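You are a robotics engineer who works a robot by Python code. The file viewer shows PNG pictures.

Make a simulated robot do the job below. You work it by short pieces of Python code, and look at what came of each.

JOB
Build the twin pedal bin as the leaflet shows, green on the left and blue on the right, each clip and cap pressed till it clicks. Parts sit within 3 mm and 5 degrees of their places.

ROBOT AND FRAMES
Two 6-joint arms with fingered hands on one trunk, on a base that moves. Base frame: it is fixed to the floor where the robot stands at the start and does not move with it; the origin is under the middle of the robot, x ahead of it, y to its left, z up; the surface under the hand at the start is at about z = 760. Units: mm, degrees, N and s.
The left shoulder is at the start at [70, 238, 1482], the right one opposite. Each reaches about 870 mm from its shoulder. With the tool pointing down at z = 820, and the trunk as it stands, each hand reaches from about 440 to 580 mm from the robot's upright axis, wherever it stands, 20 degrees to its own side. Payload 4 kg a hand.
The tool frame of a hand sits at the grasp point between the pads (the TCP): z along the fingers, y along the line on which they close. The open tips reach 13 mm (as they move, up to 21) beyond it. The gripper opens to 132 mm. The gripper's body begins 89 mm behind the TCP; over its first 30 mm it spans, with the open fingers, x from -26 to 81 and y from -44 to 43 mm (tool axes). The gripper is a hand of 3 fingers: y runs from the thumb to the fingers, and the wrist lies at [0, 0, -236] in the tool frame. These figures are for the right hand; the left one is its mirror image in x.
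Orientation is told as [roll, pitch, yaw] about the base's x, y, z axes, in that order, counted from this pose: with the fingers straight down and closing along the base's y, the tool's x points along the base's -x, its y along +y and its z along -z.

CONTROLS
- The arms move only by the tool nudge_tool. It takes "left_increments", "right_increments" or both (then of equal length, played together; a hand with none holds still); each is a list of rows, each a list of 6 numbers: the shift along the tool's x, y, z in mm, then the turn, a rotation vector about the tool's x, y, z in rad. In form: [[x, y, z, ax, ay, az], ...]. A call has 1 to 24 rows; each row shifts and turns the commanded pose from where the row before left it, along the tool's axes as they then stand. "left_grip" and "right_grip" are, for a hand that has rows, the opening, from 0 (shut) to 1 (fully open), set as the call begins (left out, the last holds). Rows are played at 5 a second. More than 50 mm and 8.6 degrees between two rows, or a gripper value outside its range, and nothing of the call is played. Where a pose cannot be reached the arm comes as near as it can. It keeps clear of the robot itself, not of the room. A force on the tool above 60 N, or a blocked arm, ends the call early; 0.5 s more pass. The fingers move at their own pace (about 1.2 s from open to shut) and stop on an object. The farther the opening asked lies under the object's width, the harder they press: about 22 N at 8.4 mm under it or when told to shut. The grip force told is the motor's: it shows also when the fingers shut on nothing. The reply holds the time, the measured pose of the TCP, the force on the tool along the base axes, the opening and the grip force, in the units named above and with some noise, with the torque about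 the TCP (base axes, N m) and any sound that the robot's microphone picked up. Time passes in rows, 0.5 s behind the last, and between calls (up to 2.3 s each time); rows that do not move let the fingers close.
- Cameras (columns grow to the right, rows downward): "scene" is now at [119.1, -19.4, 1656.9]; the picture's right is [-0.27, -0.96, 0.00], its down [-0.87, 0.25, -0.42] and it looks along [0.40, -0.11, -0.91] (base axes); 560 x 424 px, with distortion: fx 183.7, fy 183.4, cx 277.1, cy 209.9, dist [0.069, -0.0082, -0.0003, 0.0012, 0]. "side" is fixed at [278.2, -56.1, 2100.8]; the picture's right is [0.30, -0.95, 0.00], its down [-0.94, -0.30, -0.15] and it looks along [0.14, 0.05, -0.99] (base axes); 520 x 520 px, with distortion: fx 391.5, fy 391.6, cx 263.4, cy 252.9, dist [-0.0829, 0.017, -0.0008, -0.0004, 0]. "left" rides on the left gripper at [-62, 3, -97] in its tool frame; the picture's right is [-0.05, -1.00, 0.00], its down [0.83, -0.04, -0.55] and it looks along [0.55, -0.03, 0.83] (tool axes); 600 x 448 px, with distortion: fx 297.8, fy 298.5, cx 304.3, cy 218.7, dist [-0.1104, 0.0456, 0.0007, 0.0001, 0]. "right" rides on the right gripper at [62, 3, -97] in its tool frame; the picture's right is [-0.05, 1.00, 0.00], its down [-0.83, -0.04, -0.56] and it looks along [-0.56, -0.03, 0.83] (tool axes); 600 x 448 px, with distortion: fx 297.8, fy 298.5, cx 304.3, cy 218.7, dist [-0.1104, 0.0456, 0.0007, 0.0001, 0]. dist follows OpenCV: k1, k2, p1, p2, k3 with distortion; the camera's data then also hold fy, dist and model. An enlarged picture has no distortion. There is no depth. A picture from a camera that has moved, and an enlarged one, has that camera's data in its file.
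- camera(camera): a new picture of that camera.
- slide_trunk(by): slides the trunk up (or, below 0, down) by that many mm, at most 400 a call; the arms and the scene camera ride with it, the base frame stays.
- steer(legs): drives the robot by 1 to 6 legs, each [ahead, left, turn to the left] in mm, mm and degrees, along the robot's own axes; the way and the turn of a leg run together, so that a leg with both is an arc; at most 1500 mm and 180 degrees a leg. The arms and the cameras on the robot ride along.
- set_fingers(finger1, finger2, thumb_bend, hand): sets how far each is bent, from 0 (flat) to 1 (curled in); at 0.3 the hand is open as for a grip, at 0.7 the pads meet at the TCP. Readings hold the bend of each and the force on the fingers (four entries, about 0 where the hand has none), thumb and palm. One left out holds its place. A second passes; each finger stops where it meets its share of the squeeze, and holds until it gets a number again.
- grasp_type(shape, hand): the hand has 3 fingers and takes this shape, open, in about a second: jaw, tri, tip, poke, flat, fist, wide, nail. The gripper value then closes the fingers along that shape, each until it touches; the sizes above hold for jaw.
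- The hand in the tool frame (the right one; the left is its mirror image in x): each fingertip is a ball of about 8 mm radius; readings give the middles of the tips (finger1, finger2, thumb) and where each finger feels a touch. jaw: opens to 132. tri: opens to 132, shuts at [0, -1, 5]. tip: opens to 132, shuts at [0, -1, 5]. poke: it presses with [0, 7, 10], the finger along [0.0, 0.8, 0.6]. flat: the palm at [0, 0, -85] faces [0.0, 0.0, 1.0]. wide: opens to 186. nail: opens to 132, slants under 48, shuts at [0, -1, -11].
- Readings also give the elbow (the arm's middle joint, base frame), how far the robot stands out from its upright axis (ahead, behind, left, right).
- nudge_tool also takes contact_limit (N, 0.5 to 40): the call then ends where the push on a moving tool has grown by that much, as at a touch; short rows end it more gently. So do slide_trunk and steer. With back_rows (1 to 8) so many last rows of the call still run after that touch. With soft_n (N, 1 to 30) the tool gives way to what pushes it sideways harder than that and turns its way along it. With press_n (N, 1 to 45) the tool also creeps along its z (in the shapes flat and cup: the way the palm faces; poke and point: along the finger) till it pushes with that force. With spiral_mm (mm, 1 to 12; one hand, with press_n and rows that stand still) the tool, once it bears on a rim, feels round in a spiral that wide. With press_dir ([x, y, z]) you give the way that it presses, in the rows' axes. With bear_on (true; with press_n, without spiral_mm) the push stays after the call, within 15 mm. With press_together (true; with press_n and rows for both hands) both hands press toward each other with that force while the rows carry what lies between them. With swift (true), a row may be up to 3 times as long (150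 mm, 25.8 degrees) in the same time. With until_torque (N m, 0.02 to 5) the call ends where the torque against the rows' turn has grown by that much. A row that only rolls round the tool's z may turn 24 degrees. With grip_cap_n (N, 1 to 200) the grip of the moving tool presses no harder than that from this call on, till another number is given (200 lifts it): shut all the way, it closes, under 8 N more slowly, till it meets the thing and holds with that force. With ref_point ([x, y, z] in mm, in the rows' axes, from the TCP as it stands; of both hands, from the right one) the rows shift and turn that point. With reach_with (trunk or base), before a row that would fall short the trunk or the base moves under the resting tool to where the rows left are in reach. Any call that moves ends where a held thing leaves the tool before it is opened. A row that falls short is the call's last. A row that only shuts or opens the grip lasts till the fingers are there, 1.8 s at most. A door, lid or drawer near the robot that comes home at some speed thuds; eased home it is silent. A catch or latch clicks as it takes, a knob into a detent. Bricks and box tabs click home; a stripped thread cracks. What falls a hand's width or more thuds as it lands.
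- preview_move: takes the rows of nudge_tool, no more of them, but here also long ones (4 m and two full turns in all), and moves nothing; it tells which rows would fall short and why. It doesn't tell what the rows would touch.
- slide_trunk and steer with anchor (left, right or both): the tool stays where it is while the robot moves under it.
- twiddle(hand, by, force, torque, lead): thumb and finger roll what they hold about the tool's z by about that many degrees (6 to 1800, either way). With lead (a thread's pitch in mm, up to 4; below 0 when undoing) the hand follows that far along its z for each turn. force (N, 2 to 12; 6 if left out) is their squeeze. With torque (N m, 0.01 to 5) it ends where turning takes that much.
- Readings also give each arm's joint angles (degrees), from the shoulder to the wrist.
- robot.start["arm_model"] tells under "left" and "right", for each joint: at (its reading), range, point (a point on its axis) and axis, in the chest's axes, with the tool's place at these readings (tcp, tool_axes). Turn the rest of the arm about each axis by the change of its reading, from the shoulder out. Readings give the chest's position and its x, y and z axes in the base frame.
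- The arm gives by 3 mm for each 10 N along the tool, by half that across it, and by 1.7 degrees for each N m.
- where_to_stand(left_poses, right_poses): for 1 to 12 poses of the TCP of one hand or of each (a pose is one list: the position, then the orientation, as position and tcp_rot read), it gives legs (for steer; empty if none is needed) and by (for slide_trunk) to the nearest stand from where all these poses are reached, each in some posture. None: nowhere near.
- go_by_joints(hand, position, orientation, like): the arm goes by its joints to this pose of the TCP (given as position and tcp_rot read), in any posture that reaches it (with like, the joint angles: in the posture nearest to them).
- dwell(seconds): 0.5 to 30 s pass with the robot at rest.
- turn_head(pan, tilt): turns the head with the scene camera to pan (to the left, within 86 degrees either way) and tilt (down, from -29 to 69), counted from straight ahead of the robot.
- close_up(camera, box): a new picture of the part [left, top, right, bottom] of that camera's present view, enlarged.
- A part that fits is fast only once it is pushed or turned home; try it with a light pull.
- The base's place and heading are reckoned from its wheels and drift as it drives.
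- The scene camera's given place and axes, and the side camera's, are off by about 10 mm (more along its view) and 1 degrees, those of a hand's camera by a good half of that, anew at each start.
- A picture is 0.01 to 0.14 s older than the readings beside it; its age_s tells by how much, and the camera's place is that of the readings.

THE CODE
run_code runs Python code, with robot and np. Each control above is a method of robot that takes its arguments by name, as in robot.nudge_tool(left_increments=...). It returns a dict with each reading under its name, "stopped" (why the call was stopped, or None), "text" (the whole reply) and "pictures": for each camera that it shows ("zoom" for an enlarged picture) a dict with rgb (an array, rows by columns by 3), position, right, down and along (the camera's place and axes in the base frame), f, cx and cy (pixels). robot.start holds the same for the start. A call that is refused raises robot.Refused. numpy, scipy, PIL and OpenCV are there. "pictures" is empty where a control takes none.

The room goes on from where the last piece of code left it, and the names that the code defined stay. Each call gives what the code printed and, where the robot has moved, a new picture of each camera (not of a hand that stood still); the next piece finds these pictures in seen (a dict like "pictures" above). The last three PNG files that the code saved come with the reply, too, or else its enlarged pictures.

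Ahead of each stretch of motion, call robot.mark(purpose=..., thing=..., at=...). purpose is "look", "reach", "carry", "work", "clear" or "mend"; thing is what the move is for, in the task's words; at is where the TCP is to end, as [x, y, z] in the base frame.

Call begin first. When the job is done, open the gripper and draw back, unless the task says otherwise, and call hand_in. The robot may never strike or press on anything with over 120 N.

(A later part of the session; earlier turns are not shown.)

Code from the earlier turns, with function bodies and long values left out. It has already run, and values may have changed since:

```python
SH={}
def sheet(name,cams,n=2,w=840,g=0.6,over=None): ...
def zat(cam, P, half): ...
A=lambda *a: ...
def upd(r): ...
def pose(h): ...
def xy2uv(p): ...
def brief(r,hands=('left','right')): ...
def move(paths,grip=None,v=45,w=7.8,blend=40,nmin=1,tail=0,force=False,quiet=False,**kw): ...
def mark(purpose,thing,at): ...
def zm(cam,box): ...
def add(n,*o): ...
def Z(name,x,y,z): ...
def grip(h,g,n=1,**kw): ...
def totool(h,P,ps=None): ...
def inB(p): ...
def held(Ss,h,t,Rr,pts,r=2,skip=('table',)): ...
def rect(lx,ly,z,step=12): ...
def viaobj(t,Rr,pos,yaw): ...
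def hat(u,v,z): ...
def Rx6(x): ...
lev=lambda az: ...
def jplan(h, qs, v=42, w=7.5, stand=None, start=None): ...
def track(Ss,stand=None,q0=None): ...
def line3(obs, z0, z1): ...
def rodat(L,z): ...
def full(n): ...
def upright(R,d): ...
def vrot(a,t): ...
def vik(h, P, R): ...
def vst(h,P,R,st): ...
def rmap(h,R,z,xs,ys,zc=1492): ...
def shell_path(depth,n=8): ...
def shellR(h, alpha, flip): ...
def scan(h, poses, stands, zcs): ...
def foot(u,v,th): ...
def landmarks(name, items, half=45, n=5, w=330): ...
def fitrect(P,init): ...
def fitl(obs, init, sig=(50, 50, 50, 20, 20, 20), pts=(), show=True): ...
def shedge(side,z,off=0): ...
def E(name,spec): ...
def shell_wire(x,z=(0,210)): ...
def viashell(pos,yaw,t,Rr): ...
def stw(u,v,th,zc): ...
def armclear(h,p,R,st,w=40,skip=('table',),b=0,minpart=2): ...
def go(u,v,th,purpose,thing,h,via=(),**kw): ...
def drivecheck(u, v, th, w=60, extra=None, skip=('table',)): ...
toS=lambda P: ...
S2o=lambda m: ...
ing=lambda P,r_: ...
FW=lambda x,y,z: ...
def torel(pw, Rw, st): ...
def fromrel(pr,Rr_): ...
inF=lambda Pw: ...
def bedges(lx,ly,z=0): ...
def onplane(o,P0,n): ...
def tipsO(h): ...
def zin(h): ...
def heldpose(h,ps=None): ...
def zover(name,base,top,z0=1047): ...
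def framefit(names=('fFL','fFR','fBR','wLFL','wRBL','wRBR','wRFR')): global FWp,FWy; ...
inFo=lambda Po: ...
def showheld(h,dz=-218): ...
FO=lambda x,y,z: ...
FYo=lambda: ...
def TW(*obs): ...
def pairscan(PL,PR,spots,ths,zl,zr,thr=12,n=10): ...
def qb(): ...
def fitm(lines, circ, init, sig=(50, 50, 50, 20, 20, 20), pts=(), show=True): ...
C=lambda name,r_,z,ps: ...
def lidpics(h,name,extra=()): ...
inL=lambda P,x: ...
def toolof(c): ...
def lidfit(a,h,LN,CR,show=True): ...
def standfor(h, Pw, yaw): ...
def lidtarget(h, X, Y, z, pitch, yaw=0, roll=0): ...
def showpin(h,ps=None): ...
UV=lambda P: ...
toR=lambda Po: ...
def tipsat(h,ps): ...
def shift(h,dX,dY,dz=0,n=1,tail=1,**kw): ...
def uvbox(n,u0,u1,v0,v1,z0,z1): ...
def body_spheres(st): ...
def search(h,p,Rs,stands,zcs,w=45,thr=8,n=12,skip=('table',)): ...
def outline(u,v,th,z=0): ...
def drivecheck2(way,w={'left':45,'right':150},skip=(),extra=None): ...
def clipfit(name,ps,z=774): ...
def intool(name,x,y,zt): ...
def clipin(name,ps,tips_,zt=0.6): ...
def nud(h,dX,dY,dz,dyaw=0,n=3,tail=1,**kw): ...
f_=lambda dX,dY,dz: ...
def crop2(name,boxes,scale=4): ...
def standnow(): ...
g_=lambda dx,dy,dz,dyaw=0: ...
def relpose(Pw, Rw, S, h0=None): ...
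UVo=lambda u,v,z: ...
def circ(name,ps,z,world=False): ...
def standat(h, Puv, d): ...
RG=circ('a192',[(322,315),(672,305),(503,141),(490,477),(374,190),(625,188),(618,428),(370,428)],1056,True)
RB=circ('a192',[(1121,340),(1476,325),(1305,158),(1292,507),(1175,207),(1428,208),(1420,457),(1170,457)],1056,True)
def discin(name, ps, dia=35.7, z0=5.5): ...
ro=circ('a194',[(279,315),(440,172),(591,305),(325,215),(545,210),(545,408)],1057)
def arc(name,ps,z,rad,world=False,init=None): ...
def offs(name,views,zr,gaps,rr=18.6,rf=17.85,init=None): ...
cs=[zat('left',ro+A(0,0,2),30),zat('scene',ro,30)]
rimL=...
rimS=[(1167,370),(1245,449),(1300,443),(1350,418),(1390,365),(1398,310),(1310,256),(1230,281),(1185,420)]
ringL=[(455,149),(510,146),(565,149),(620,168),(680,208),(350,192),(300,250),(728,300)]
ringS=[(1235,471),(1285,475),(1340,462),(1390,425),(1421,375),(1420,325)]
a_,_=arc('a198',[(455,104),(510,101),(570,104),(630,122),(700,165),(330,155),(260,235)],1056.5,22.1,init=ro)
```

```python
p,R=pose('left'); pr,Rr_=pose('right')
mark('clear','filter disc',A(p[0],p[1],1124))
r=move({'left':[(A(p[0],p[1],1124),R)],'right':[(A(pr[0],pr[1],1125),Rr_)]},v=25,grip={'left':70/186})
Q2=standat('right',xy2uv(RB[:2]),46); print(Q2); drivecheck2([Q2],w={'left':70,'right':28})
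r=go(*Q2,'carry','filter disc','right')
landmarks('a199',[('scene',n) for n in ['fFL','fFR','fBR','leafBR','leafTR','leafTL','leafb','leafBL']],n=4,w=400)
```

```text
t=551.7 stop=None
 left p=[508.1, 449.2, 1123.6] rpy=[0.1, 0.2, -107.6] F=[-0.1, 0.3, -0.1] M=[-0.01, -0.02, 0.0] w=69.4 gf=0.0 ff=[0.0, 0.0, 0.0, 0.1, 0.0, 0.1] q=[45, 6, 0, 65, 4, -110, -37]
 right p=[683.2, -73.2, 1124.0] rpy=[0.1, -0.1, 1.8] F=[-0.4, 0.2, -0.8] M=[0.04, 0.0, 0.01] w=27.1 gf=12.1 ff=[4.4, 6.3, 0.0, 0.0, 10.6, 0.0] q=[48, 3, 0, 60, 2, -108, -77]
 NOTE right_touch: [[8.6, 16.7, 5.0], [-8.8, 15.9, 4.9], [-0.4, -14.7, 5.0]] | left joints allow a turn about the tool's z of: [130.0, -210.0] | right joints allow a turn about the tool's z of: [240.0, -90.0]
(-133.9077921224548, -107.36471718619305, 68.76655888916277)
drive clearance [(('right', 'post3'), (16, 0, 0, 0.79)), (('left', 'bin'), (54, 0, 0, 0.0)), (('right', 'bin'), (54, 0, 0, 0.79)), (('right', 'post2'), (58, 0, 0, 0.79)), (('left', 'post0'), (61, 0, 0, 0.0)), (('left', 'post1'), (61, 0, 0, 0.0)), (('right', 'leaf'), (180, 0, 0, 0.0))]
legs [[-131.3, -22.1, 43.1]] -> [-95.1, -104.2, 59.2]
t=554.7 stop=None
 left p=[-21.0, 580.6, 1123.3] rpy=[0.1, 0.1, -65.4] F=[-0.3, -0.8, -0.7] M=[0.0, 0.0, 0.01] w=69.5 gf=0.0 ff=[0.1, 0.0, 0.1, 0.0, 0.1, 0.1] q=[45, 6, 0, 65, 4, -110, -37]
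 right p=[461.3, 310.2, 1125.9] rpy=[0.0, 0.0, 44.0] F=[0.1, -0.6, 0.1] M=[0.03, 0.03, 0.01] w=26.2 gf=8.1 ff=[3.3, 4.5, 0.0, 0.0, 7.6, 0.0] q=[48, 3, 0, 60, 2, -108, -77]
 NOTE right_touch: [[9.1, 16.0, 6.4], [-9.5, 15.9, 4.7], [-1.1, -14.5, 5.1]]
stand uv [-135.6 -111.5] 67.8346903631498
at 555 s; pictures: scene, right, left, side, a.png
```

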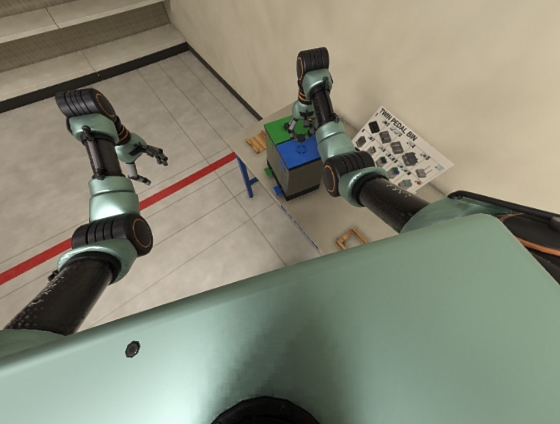

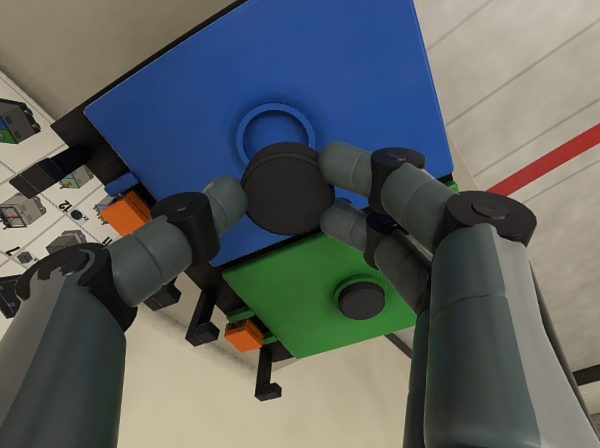

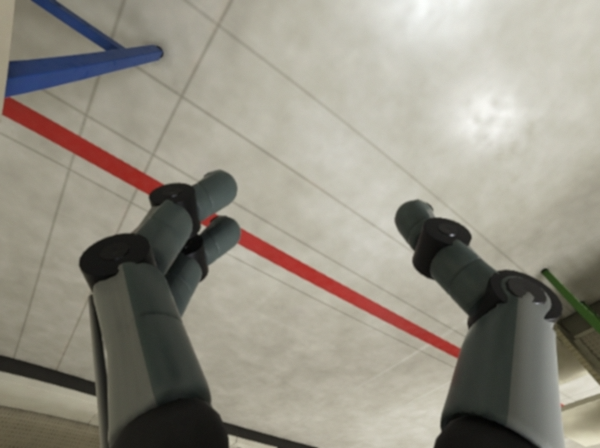

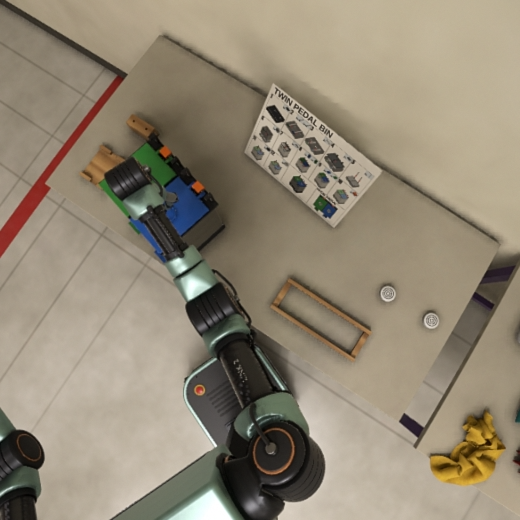

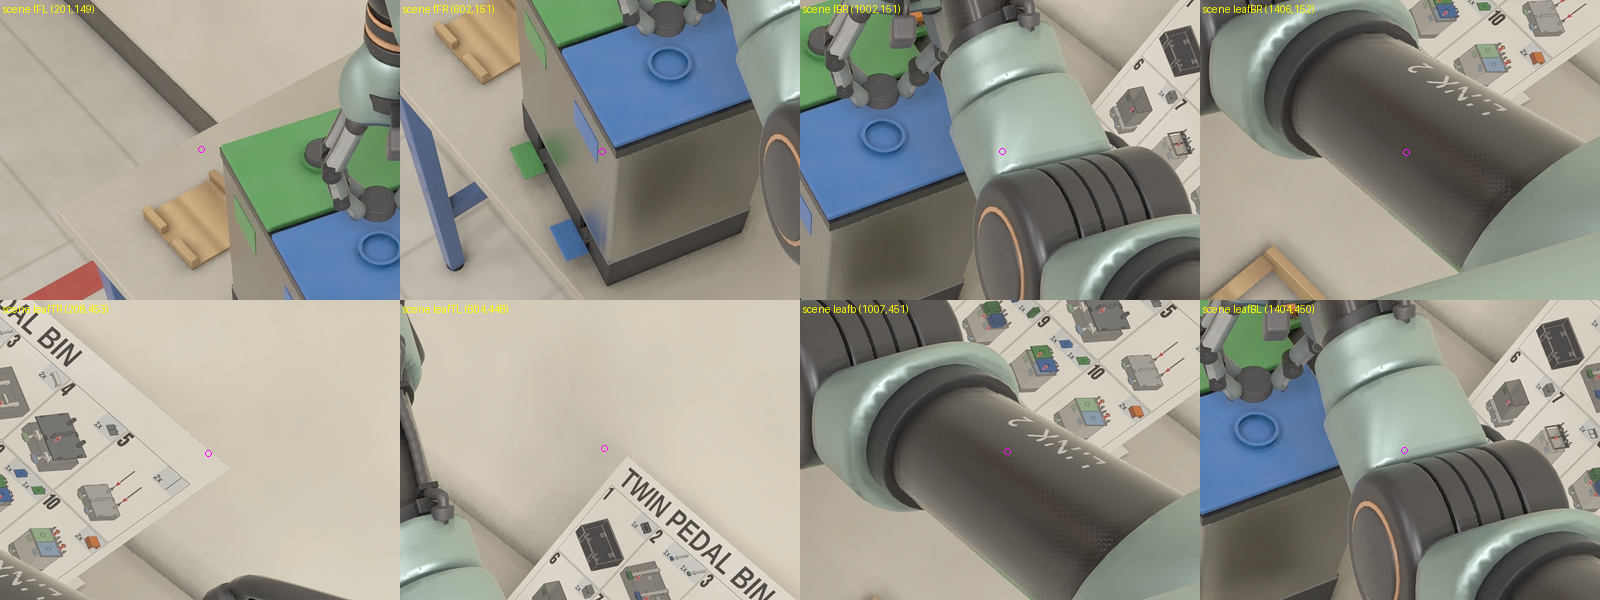

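```python
add('fFL',('a199',220,147)); add('fFR',('a199',615,150)); add('leafTR',('a199',228,468)); add('leafTL',('a199',627,457))
qb(); framefit(); print('stand',np.round(standnow(),1),'TCP',inFo(pose('right')[0]))
p,R=pose('right')
cs=[zm('right',[195,90,375,240]),zat('scene',p+A(0,0,-35),50)]
sheet('a',cs,2,840,g=0.5); SH['a200']=SH['a']
```

```text
stand 21 [-65.2  27.2  -5.4] rms 0.89 pose noise max [0.5 0.5 0.9 0.1 0.1 0.1]
 outlier ('leafBR', ('a142', 139, 516)) [1.2 2.9]
 outlier ('fFL', ('a142', 168, 199)) [-4.7  1.7]
 outlier ('fBR', ('a193', 1022, 146)) [-1.8 -3.4]
frame [ 482.1  339.4 1044. ] -28.81034801618195 res [-0.  -0.5 -0.   0.1 -0.   0.5  0.5  0.1 -0.7  0.3 -0.2  0.1  0.5 -0.5] z [1043.3 1043.4 1044.1 1044.5 1044.1 1044.1 1044.6]
stand [-133.4 -117.5   69.5] TCP [ -16.6  -72.8 1125.9]
at 555 s; pictures: a.png
```

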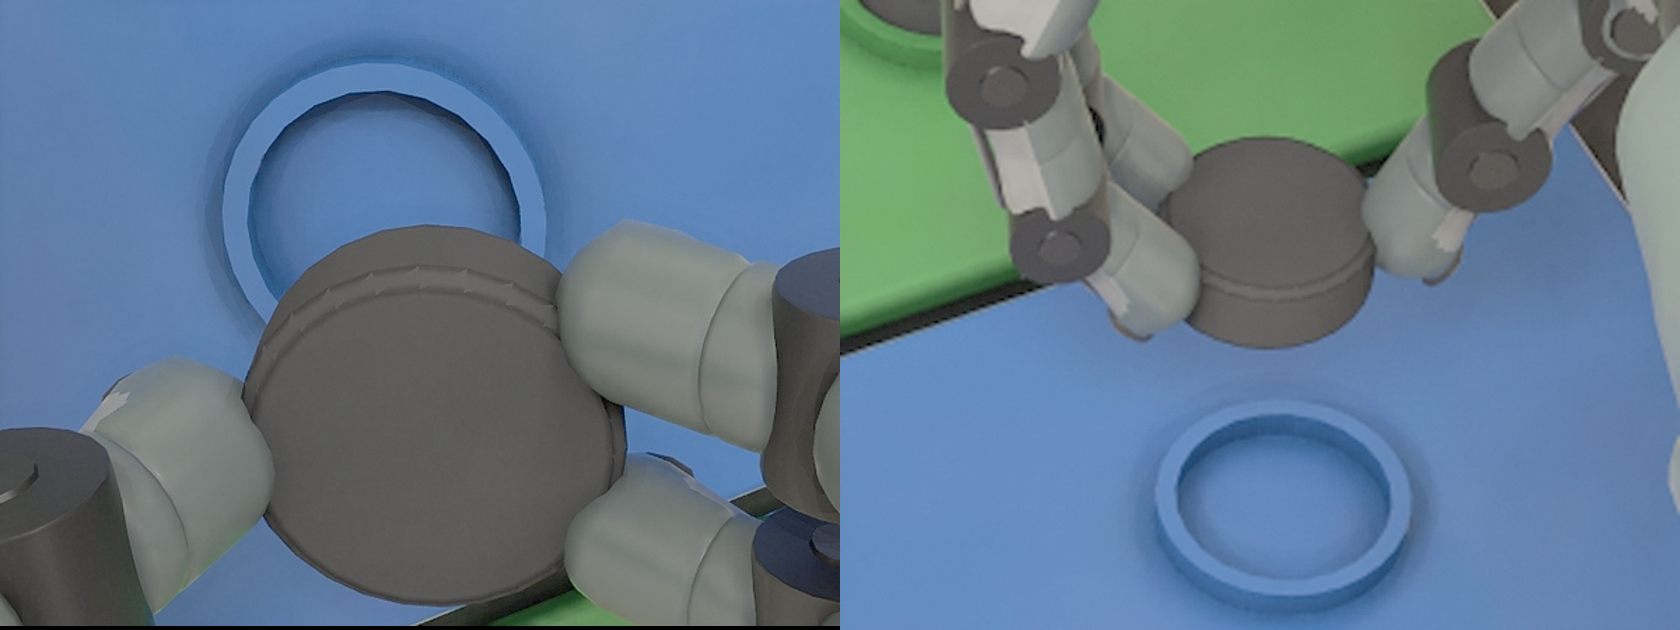

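```python
ps=toolof(SH['a200'][0][0])
ro=circ('a200',[(223,210),(385,62),(546,220),(270,108),(500,108),(255,310)],1056.5); ri=circ('a200',[(249,210),(385,91),(521,220),(288,128),(480,128),(275,297)],1056.5); ro=(ro+ri)/2
rimR=[(417,266),(467,269),(513,282),(371,274),(330,289),(296,315),(263,353),(247,410),(627,440),(440,606),(330,579),(285,540),(530,585)]; botR=[(435,224),(380,230),(490,233),(325,254),(545,261),(285,295)]
rimS=[(1275,299),(1320,293),(1355,277),(1225,293),(1265,137),(1215,147),(1320,146),(1355,170)]; botS=[(1268,348),(1220,341),(1320,339),(1360,311),(1195,328)]
c0=ps[0]+ps[1]@A(0,2,5.5)
xh=fitm([],[(17.85,0,('a200',*q)) for q in rimR]+[(17.85,-10.4,('a200',*q)) for q in botR],[*c0,0,0,0],sig=(20,20,1.5,0.01,20,20))
xs=fitm([],[(17.85,0,('a200',*q)) for q in rimS]+[(17.85,-10.4,('a200',*q)) for q in botS],[*c0,0,0,0],sig=(20,20,1.5,0.01,20,20))
print('in tool',totool('right',xh[:3],ps),'ring by scene',circ('a200',[(1155,497),(1412,495),(1283,400),(1283,594),(1190,430),(1378,430),(1190,562),(1378,562)],1056.5),'by hand',ro)
```

```text
circle [468.6 307.1] dia 44.6 res [ 0.   0.  -0.4 -0.4  0.5  0.2]
circle [468.5 307.1] dia 37.6 res [ 0.  -0.1 -0.2 -0.2  0.3  0.1]
fit [ 461.1  313.1 1120.4   -0.    -1.4   -1.1] +- [0.3 0.2 0.7 0.  1.7 1.6] 
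 res [-0.0, -0.1, -0.1, -0.0, 0.1, -0.0, 0.0, -0.4, -0.0, 0.1, 0.1, -0.1, 0.1, 0.0, 0.2, -0.0, 0.3, -0.1, 0.1]
fit [ 461.5  312.8 1119.9    0.     0.8   -0.3] +- [1.3 0.9 1.5 0.  1.1 1.2] 
 res [-0.1, -0.0, 0.3, 0.3, -0.0, -0.2, 0.2, -0.2, -0.2, -0.0, -0.2, -0.0, -0.1]
circle [468.6 307. ] dia 44.1 res [ 0.2  0.1 -0.3 -0.1 -0.5  0.6  0.4 -0.6]
in tool [-0.9  2.   5.1] ring by scene [ 468.6  307.  1056.5] by hand [ 468.5  307.1 1056.5]
at 555 s; pictures: none, as the robot has not moved
```

```python
d_=ro-(xh[:3]+xs[:3])/2; p,R=pose('right'); pT=A(p[0]+d_[0],p[1]+d_[1],1077)
r=move({'right':[(A(pT[0],pT[1],1097),R),(pT,R)]},v=16,blend=15,tail=2)
cs=[zm('right',[195,100,375,240]),zat('scene',ro,40),zat('side',RB+A(0,0,8),35)]
sheet('a',cs,2,840,g=0.5); SH['a201']=SH['a']
```

```text
t=556.1 stop=None
 right p=[470.2, 304.0, 1074.0] rpy=[0.0, 0.0, 44.0] F=[0.4, 0.9, -0.2] M=[-0.02, -0.02, -0.03] w=26.2 gf=8.2 ff=[3.3, 4.4, 0.0, 0.0, 7.5, 0.0] q=[46, 4, 0, 55, 3, -100, -77]
 NOTE left_mean force: [-0.31, -0.09, -0.16] | right_mean force: [0.07, 0.14, 0.23] | right_touch: [[8.6, 16.1, 5.1], [-8.8, 16.4, 4.8], [-0.9, -15.5, 4.7]] | right joints allow a turn about the tool's z of: [250.0, -90.0]
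at 556 s; pictures: scene, right, side, a.png
```

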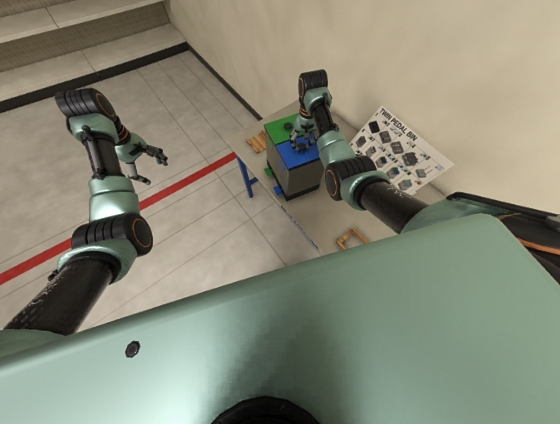

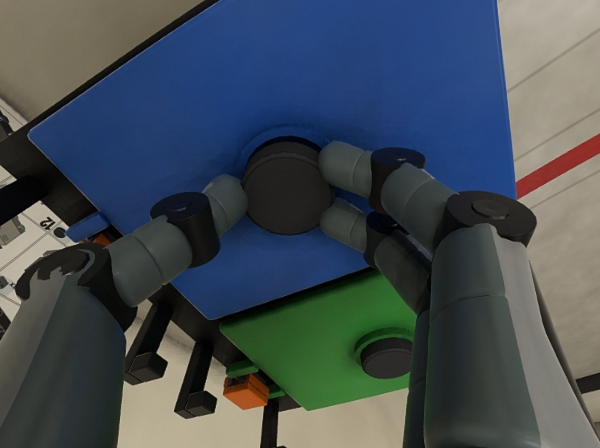

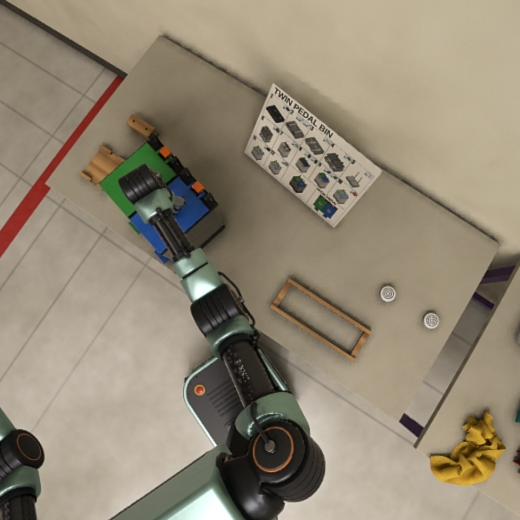

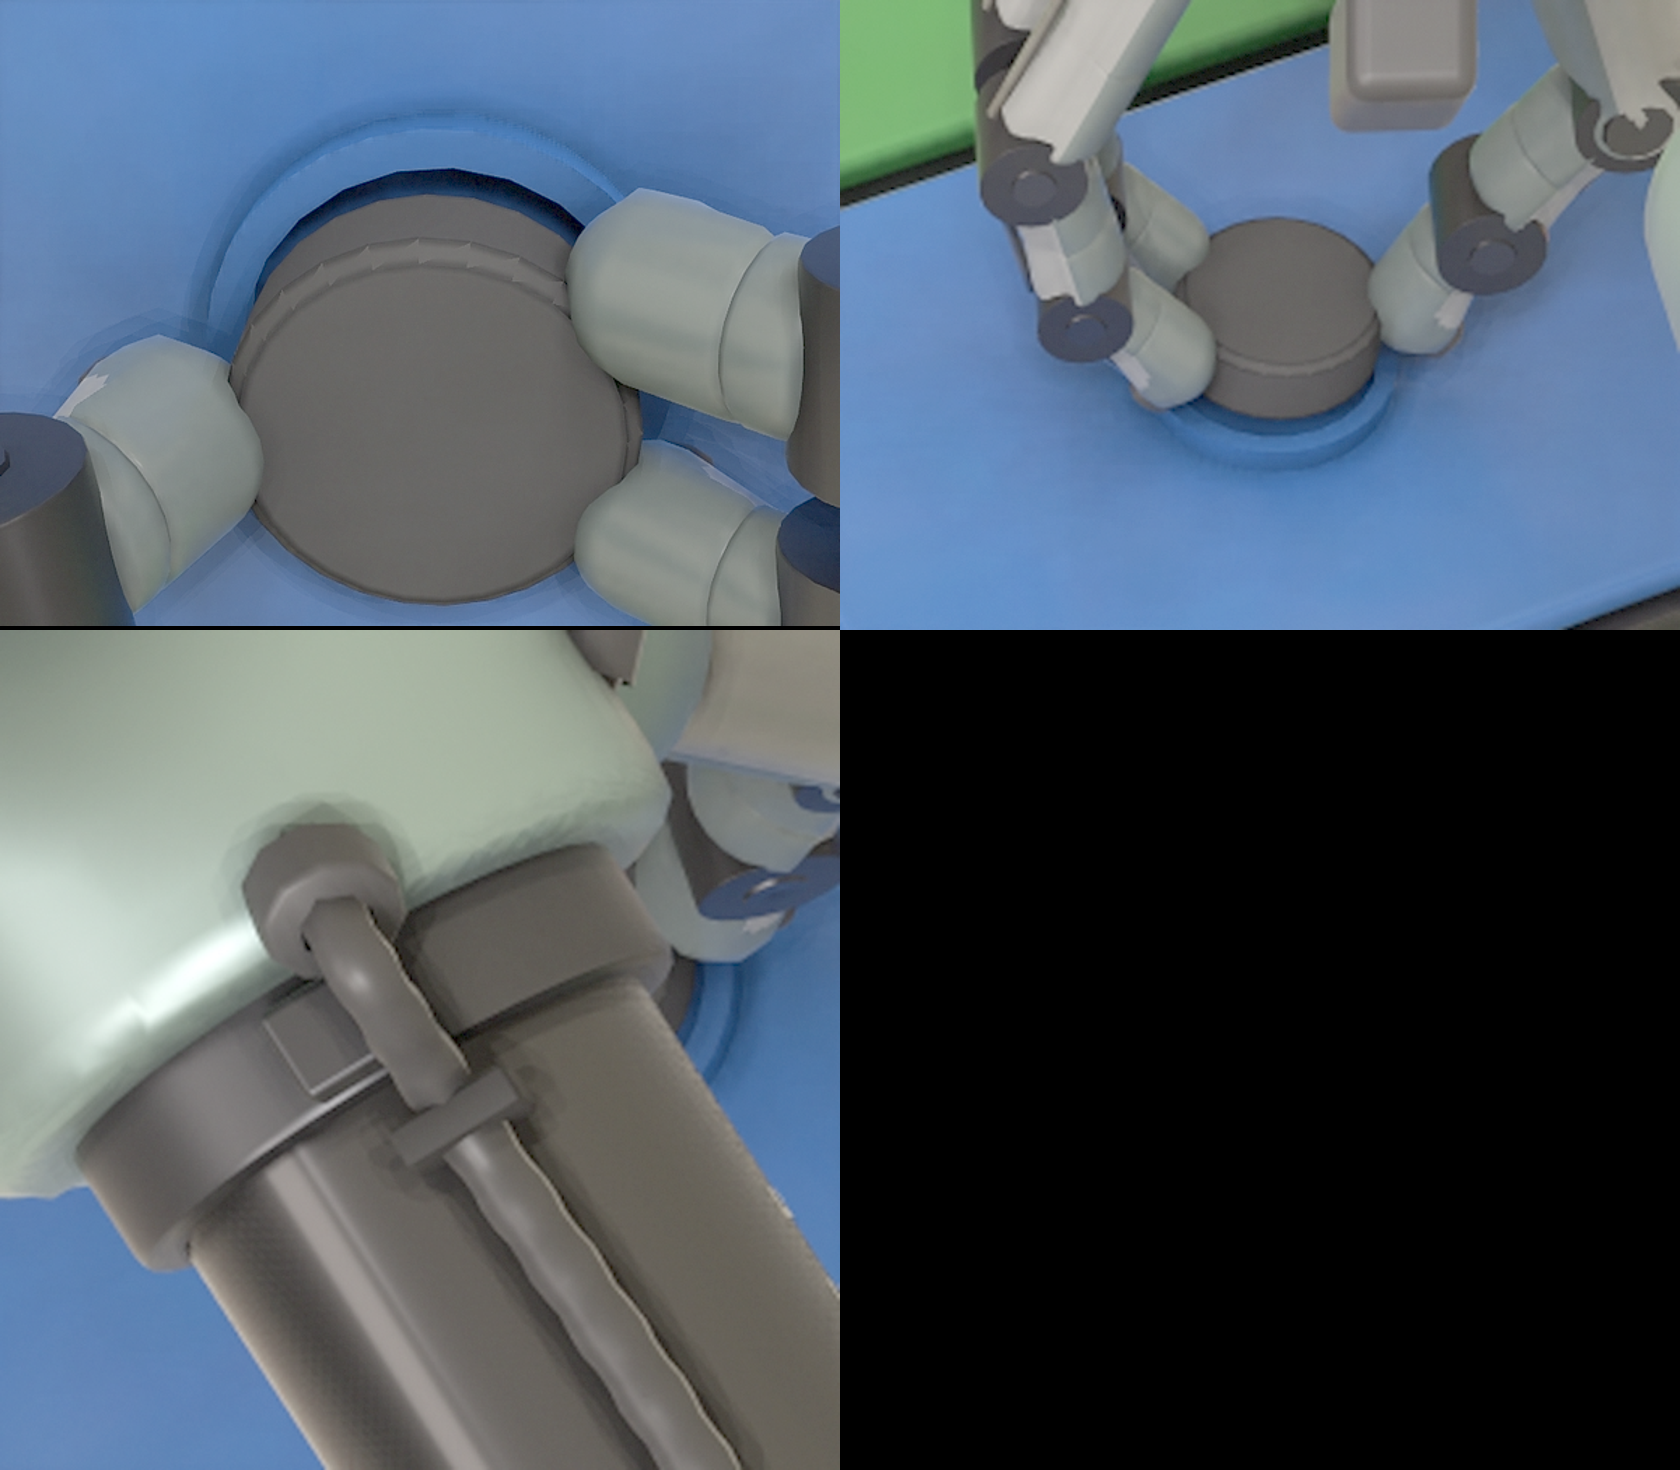

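```python
import inspect
views=[('right',[(300,220),(360,183),(410,171),(460,169),(520,186),(580,224)],[(300,238),(370,203),(440,194),(500,204),(560,236)]),
('scene',[(1215,417),(1285,434),(1345,415),(1372,388)],[(1215,402),(1280,418),(1340,405),(1372,378)])]
offs('a201',views,1056.5,(1,2,3,4),init=ro)
print([(k[0].get('cam'),k[1:]) for k in SH['a201']])
cs=[zat('right',ro,40),zat('scene',ro,50)]
sheet('a',cs,2,840,0.7);SH['a202']=SH['a']
```

```text
gap 1 ring - part: right [-1.1 -0.2] (0.1,0.2) | scene [-1.5 -0.6] (0.2,0.3)
gap 2 ring - part: right [-0.8 -0.1] (0.1,0.1) | scene [-0.7 -0.1] (0.2,0.2)
gap 3 ring - part: right [-0.5  0.1] (0.1,0.1) | scene [0.1 0.4] (0.2,0.2)
gap 4 ring - part: right [-0.2  0.3] (0.1,0.1) | scene [0.8 0.9] (0.2,0.2)
[('right', [1.4, 0, 0, 840, 626]), ('scene', [1.5, 840, 0, 840, 630]), ('side', [1.6153846153846154, 0, 630, 840, 840])]
at 556 s; pictures: a.png
```

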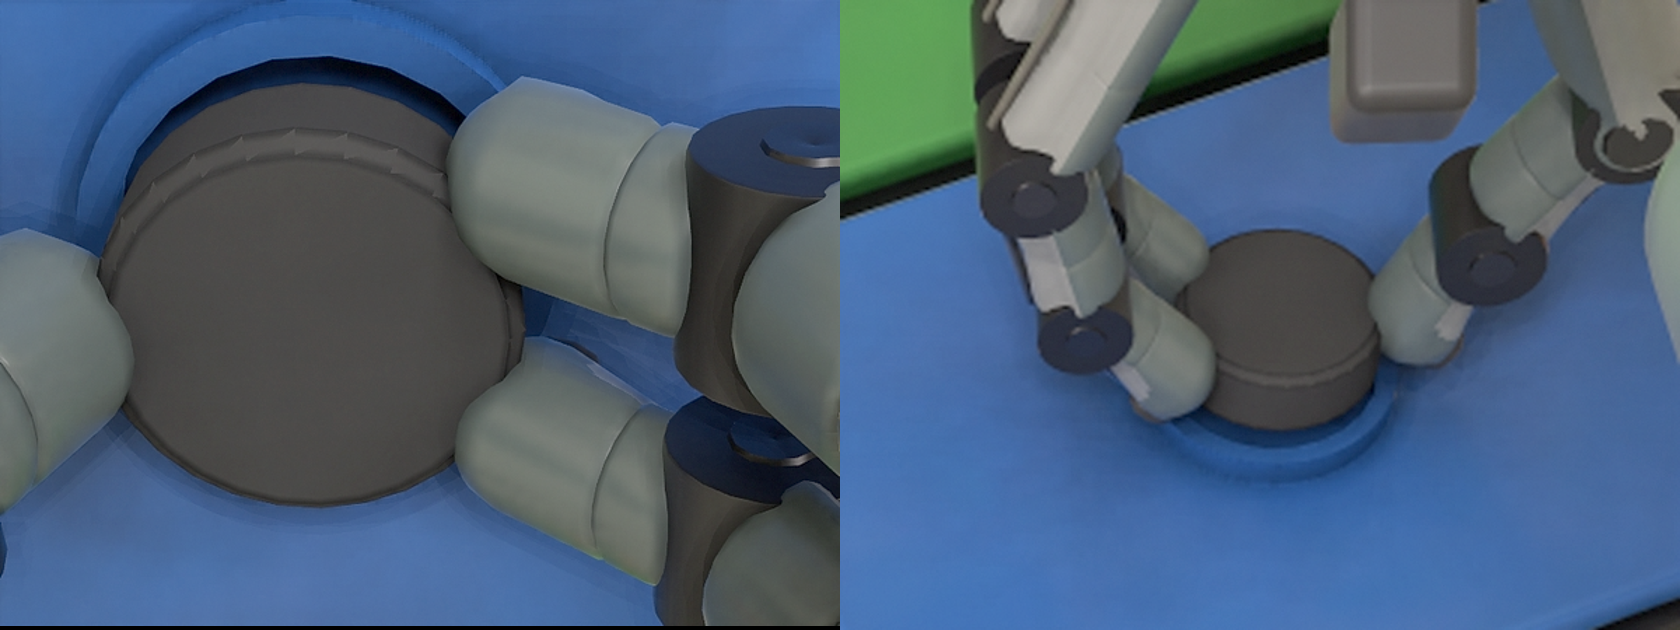

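```python
p,R=pose('right')
mark('carry','second filter into the ring of the blue lid',p+A(-0.7,0,-4))
d=R.T@A(-0.7,-0.1,-0.5)
r=upd(robot.nudge_tool(right_increments=[[float(x) for x in d/2]+[0.]*3]*2+[[0.]*6],contact_limit=3)); brief(r,['right'])
cs=[zat('right',ro,40),zat('scene',ro,50)]
sheet('a',cs,2,840,0.7);SH['a203']=SH['a']
```

```text
t=556.9 stop=None
 right p=[469.7, 303.9, 1073.9] rpy=[0.0, 0.0, 44.0] F=[-0.8, -0.8, 0.3] M=[-0.07, 0.05, 0.02] w=26.2 gf=8.5 ff=[3.2, 4.5, 0.0, 0.2, 7.5, 0.0] q=[46, 4, 0, 55, 3, -100, -77]
 NOTE right_touch: [[8.7, 16.5, 5.7], [-8.8, 15.7, 4.9], [0.0, -14.7, 4.4]] | right joints allow a turn about the tool's z of: [250.0, -90.0]
at 557 s; pictures: scene, side, a.png
```

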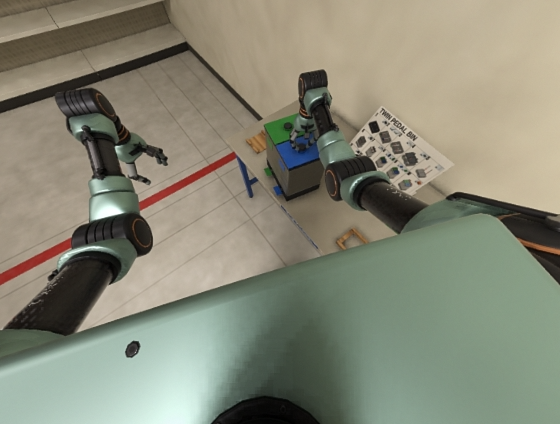

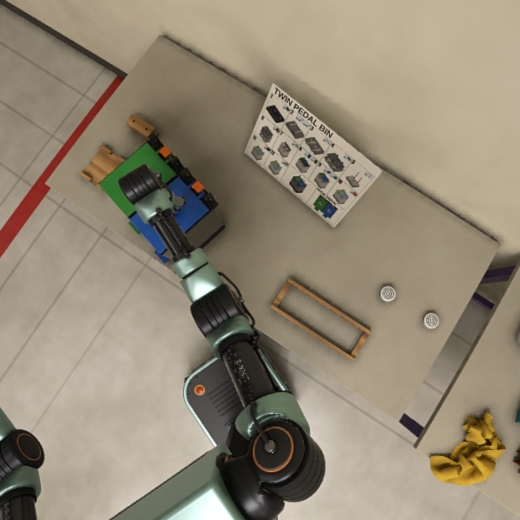

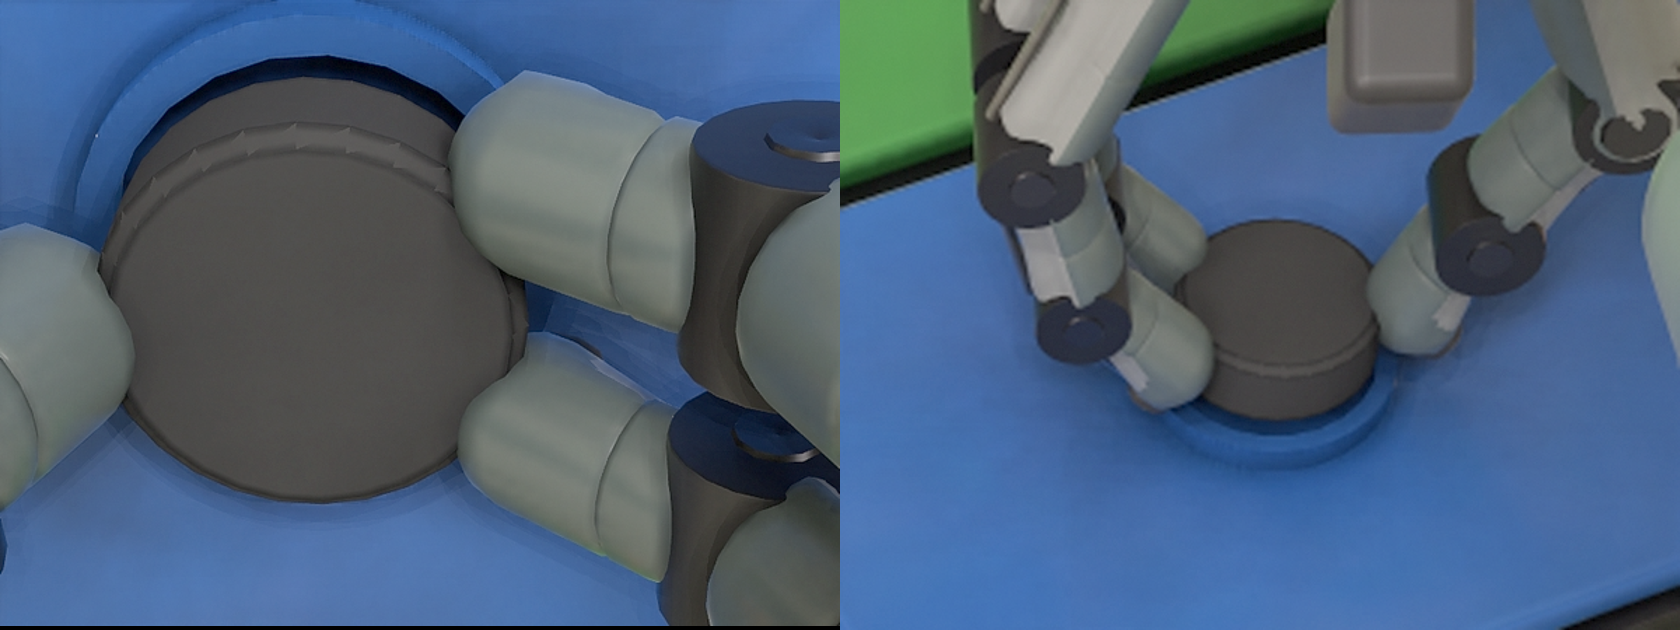

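```python
r=upd(robot.slide_trunk(by=-4,contact_limit=2.5)); brief(r,['right'])
cs=[zat('right',ro,40),zat('scene',ro,50)]
sheet('a',cs,2,840,0.7);SH['a204']=SH['a']
```

```text
t=558.0 stop=the force on the tool changed by as much as was asked; the commanded pose is now the measured one
 right p=[468.6, 305.1, 1072.8] rpy=[0.0, -0.1, 44.1] F=[-0.5, -0.2, 1.9] M=[0.04, 0.02, 0.03] w=26.3 gf=8.6 ff=[3.8, 5.4, 0.0, 0.0, 8.0, 0.1] q=[46, 4, 0, 54, 3, -100, -77]
 NOTE right_touch: [[9.6, 15.6, 6.7], [-9.7, 17.4, 6.6], [-0.8, -15.5, 6.0]]
at 558 s; pictures: scene, left, side, a.png
```

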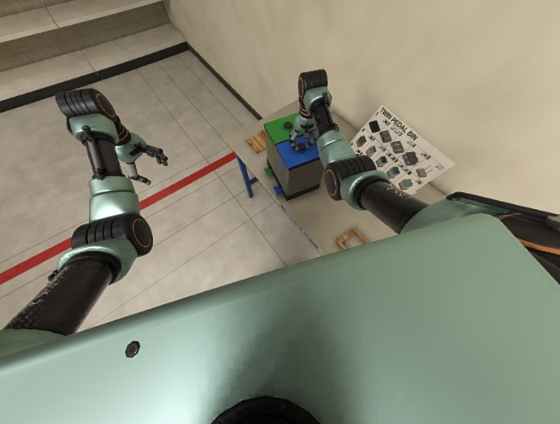

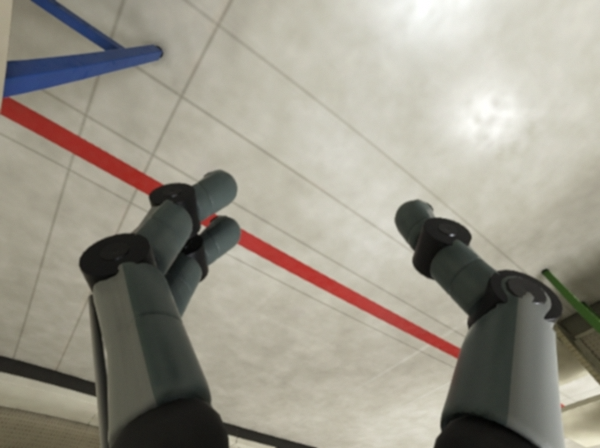

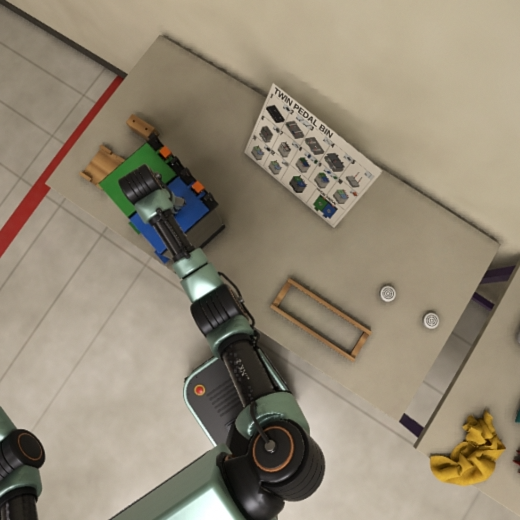

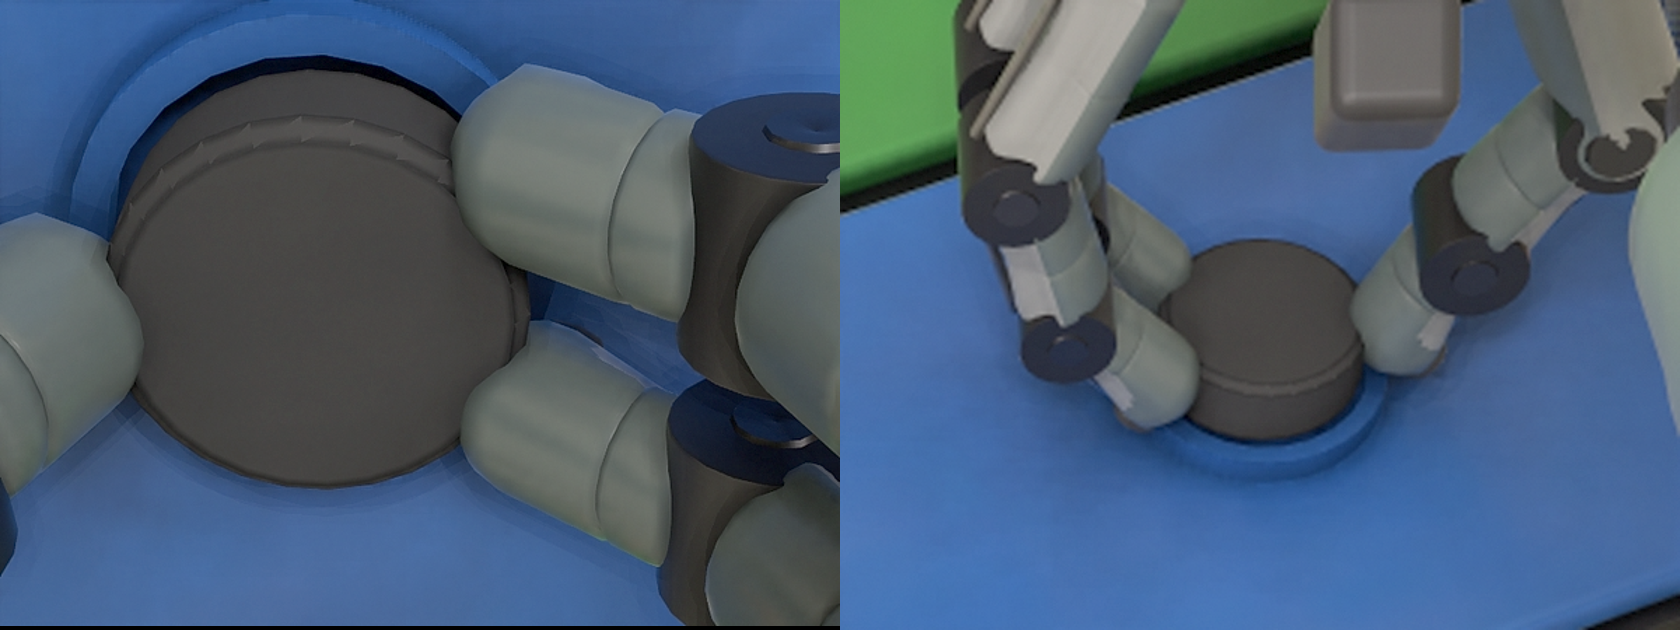

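```python
cs=[zat('right',ro+A(0,0,3),32),zat('scene',ro,32),zat('side',np.r_[RB[:2],1056],40)]
sheet('a',cs,2,840,0.6);SH['a205']=SH['a']
```

```text
at 558 s; pictures: a.png
```

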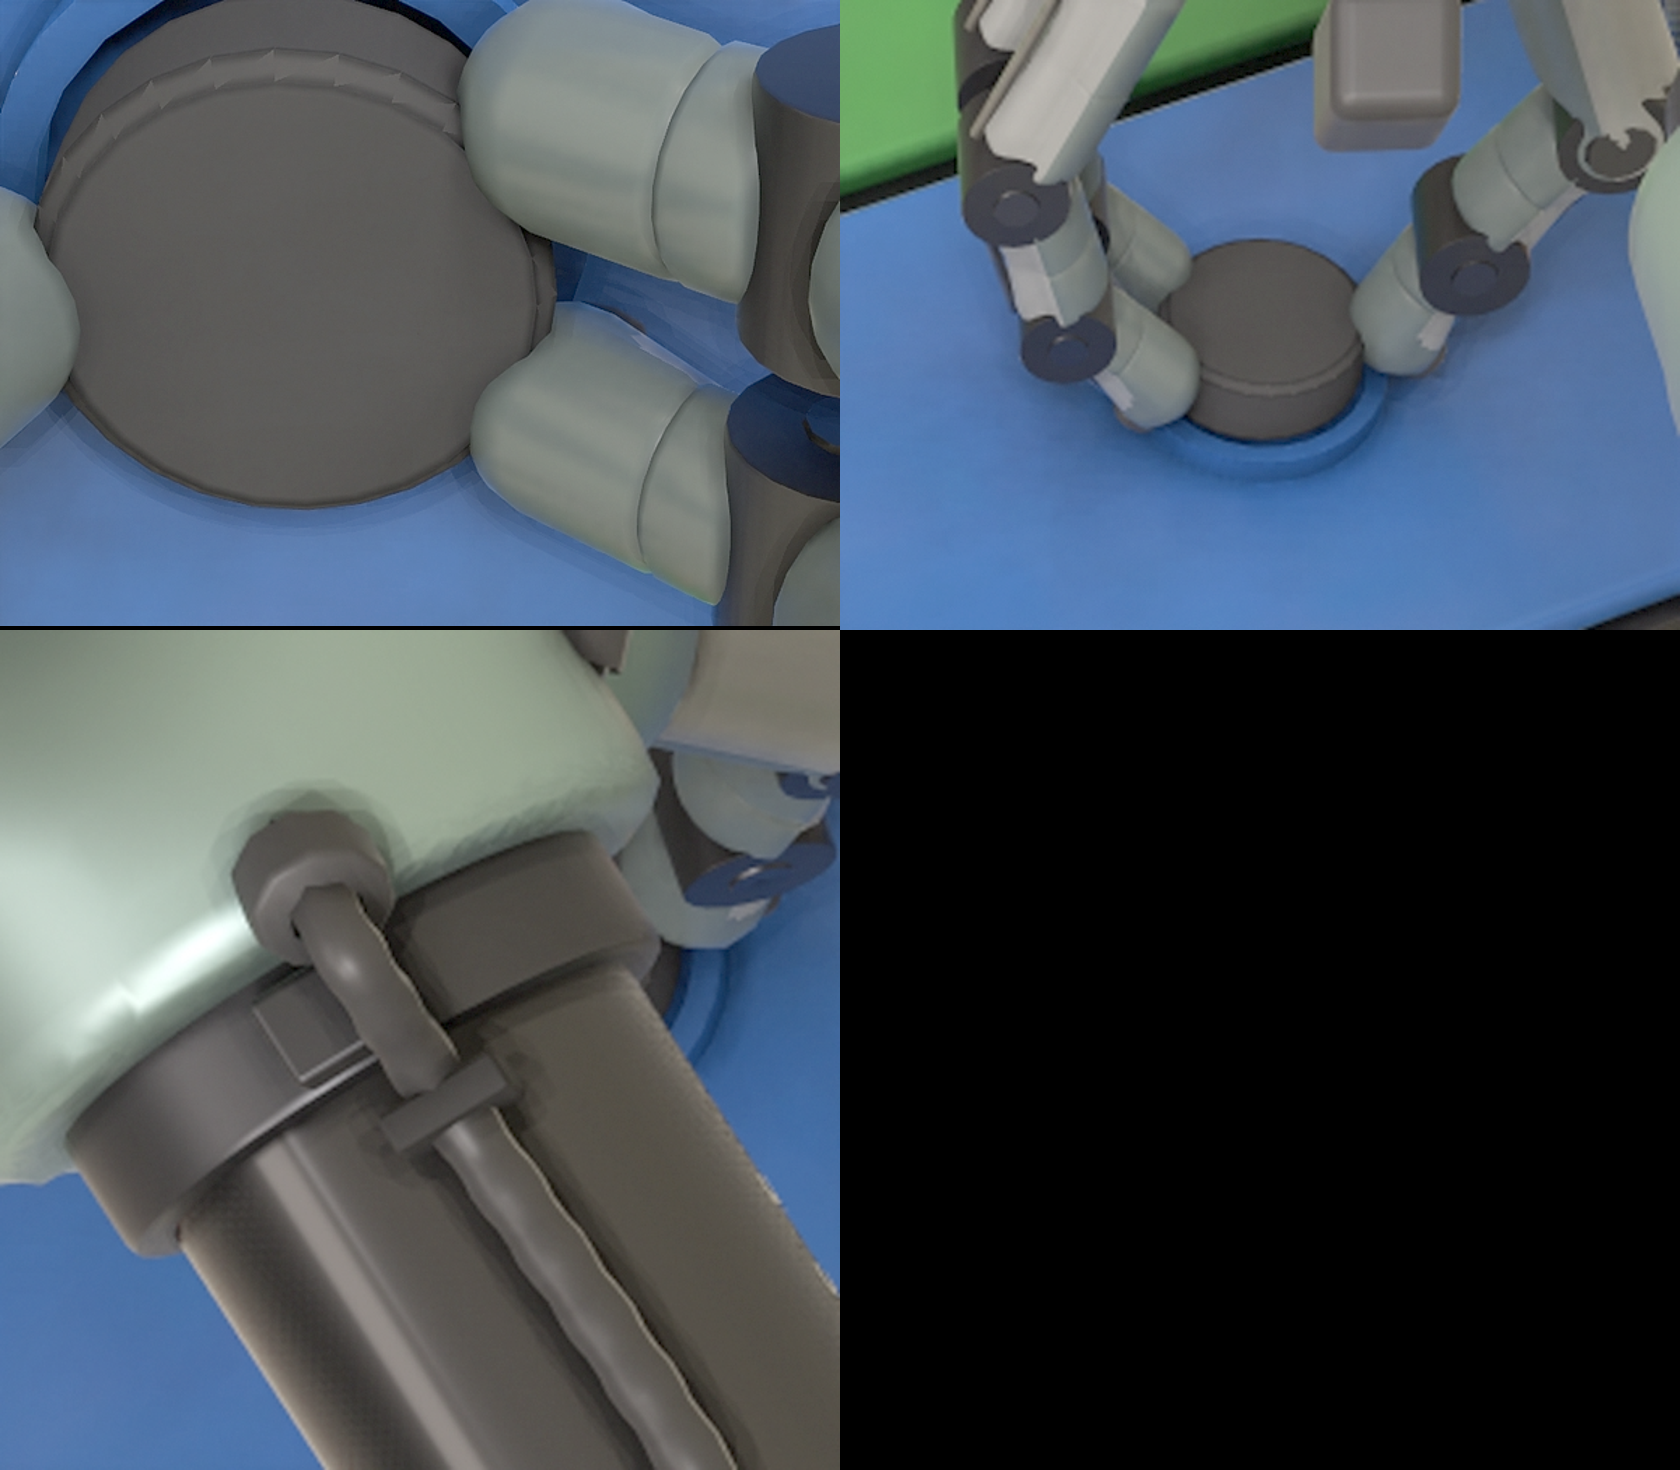

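```python
views=[('right',[(118,190),(130,140),(190,87),(260,58),(330,56),(400,73),(455,112)],[(135,170),(175,112),(240,78),(310,69),(390,88),(450,130)]),
('scene',[(1200,425),(1250,445),(1290,444),(1335,428),(1362,400)],[(1200,422),(1250,441),(1290,437),(1330,421),(1358,392)])]
offs('a204',views,1056.5,(0,0.5,1,2),init=ro)
```

```text
gap 0 ring - part: right [-0.6 -0.2] (0.4,0.3) | scene [ 0.2 -0.8] (0.3,0.4)
gap 0.5 ring - part: right [-0.5 -0.2] (0.4,0.4) | scene [ 0.6 -0.5] (0.3,0.4)
gap 1 ring - part: right [-0.3 -0.1] (0.4,0.4) | scene [ 1.  -0.3] (0.3,0.4)
gap 2 ring - part: right [-0.   0.1] (0.4,0.4) | scene [1.7 0.2] (0.3,0.4)
at 558 s; pictures: none, as the robot has not moved
```

```python
r=upd(robot.nudge_tool(right_increments=[[0.15,-0.4,0.1,0.,0.,0.]]*3+[[0.]*6]*2)); brief(r,['right'])
cs=[zat('right',ro+A(3,3,0),40),zat('scene',ro,50)]
sheet('a',cs,2,840,0.6);SH['a206']=SH['a']
```

```text
t=559.1 stop=None
 right p=[469.2, 304.8, 1072.2] rpy=[0.0, 0.0, 43.9] F=[0.1, 0.1, 1.4] M=[-0.02, -0.02, 0.0] w=26.3 gf=8.5 ff=[3.8, 5.1, 0.1, 0.0, 8.1, 0.1] q=[46, 4, 0, 55, 3, -100, -77]
 NOTE left_mean force: [0.0, -0.14, 0.41] | right_mean force: [-0.29, 0.24, 0.69] | right_touch: [[9.2, 17.0, 6.6], [-9.4, 17.1, 4.9], [-0.9, -14.4, 5.4]] | right joints allow a turn about the tool's z of: [250.0, -90.0]
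at 559 s; pictures: scene, side, a.png
```

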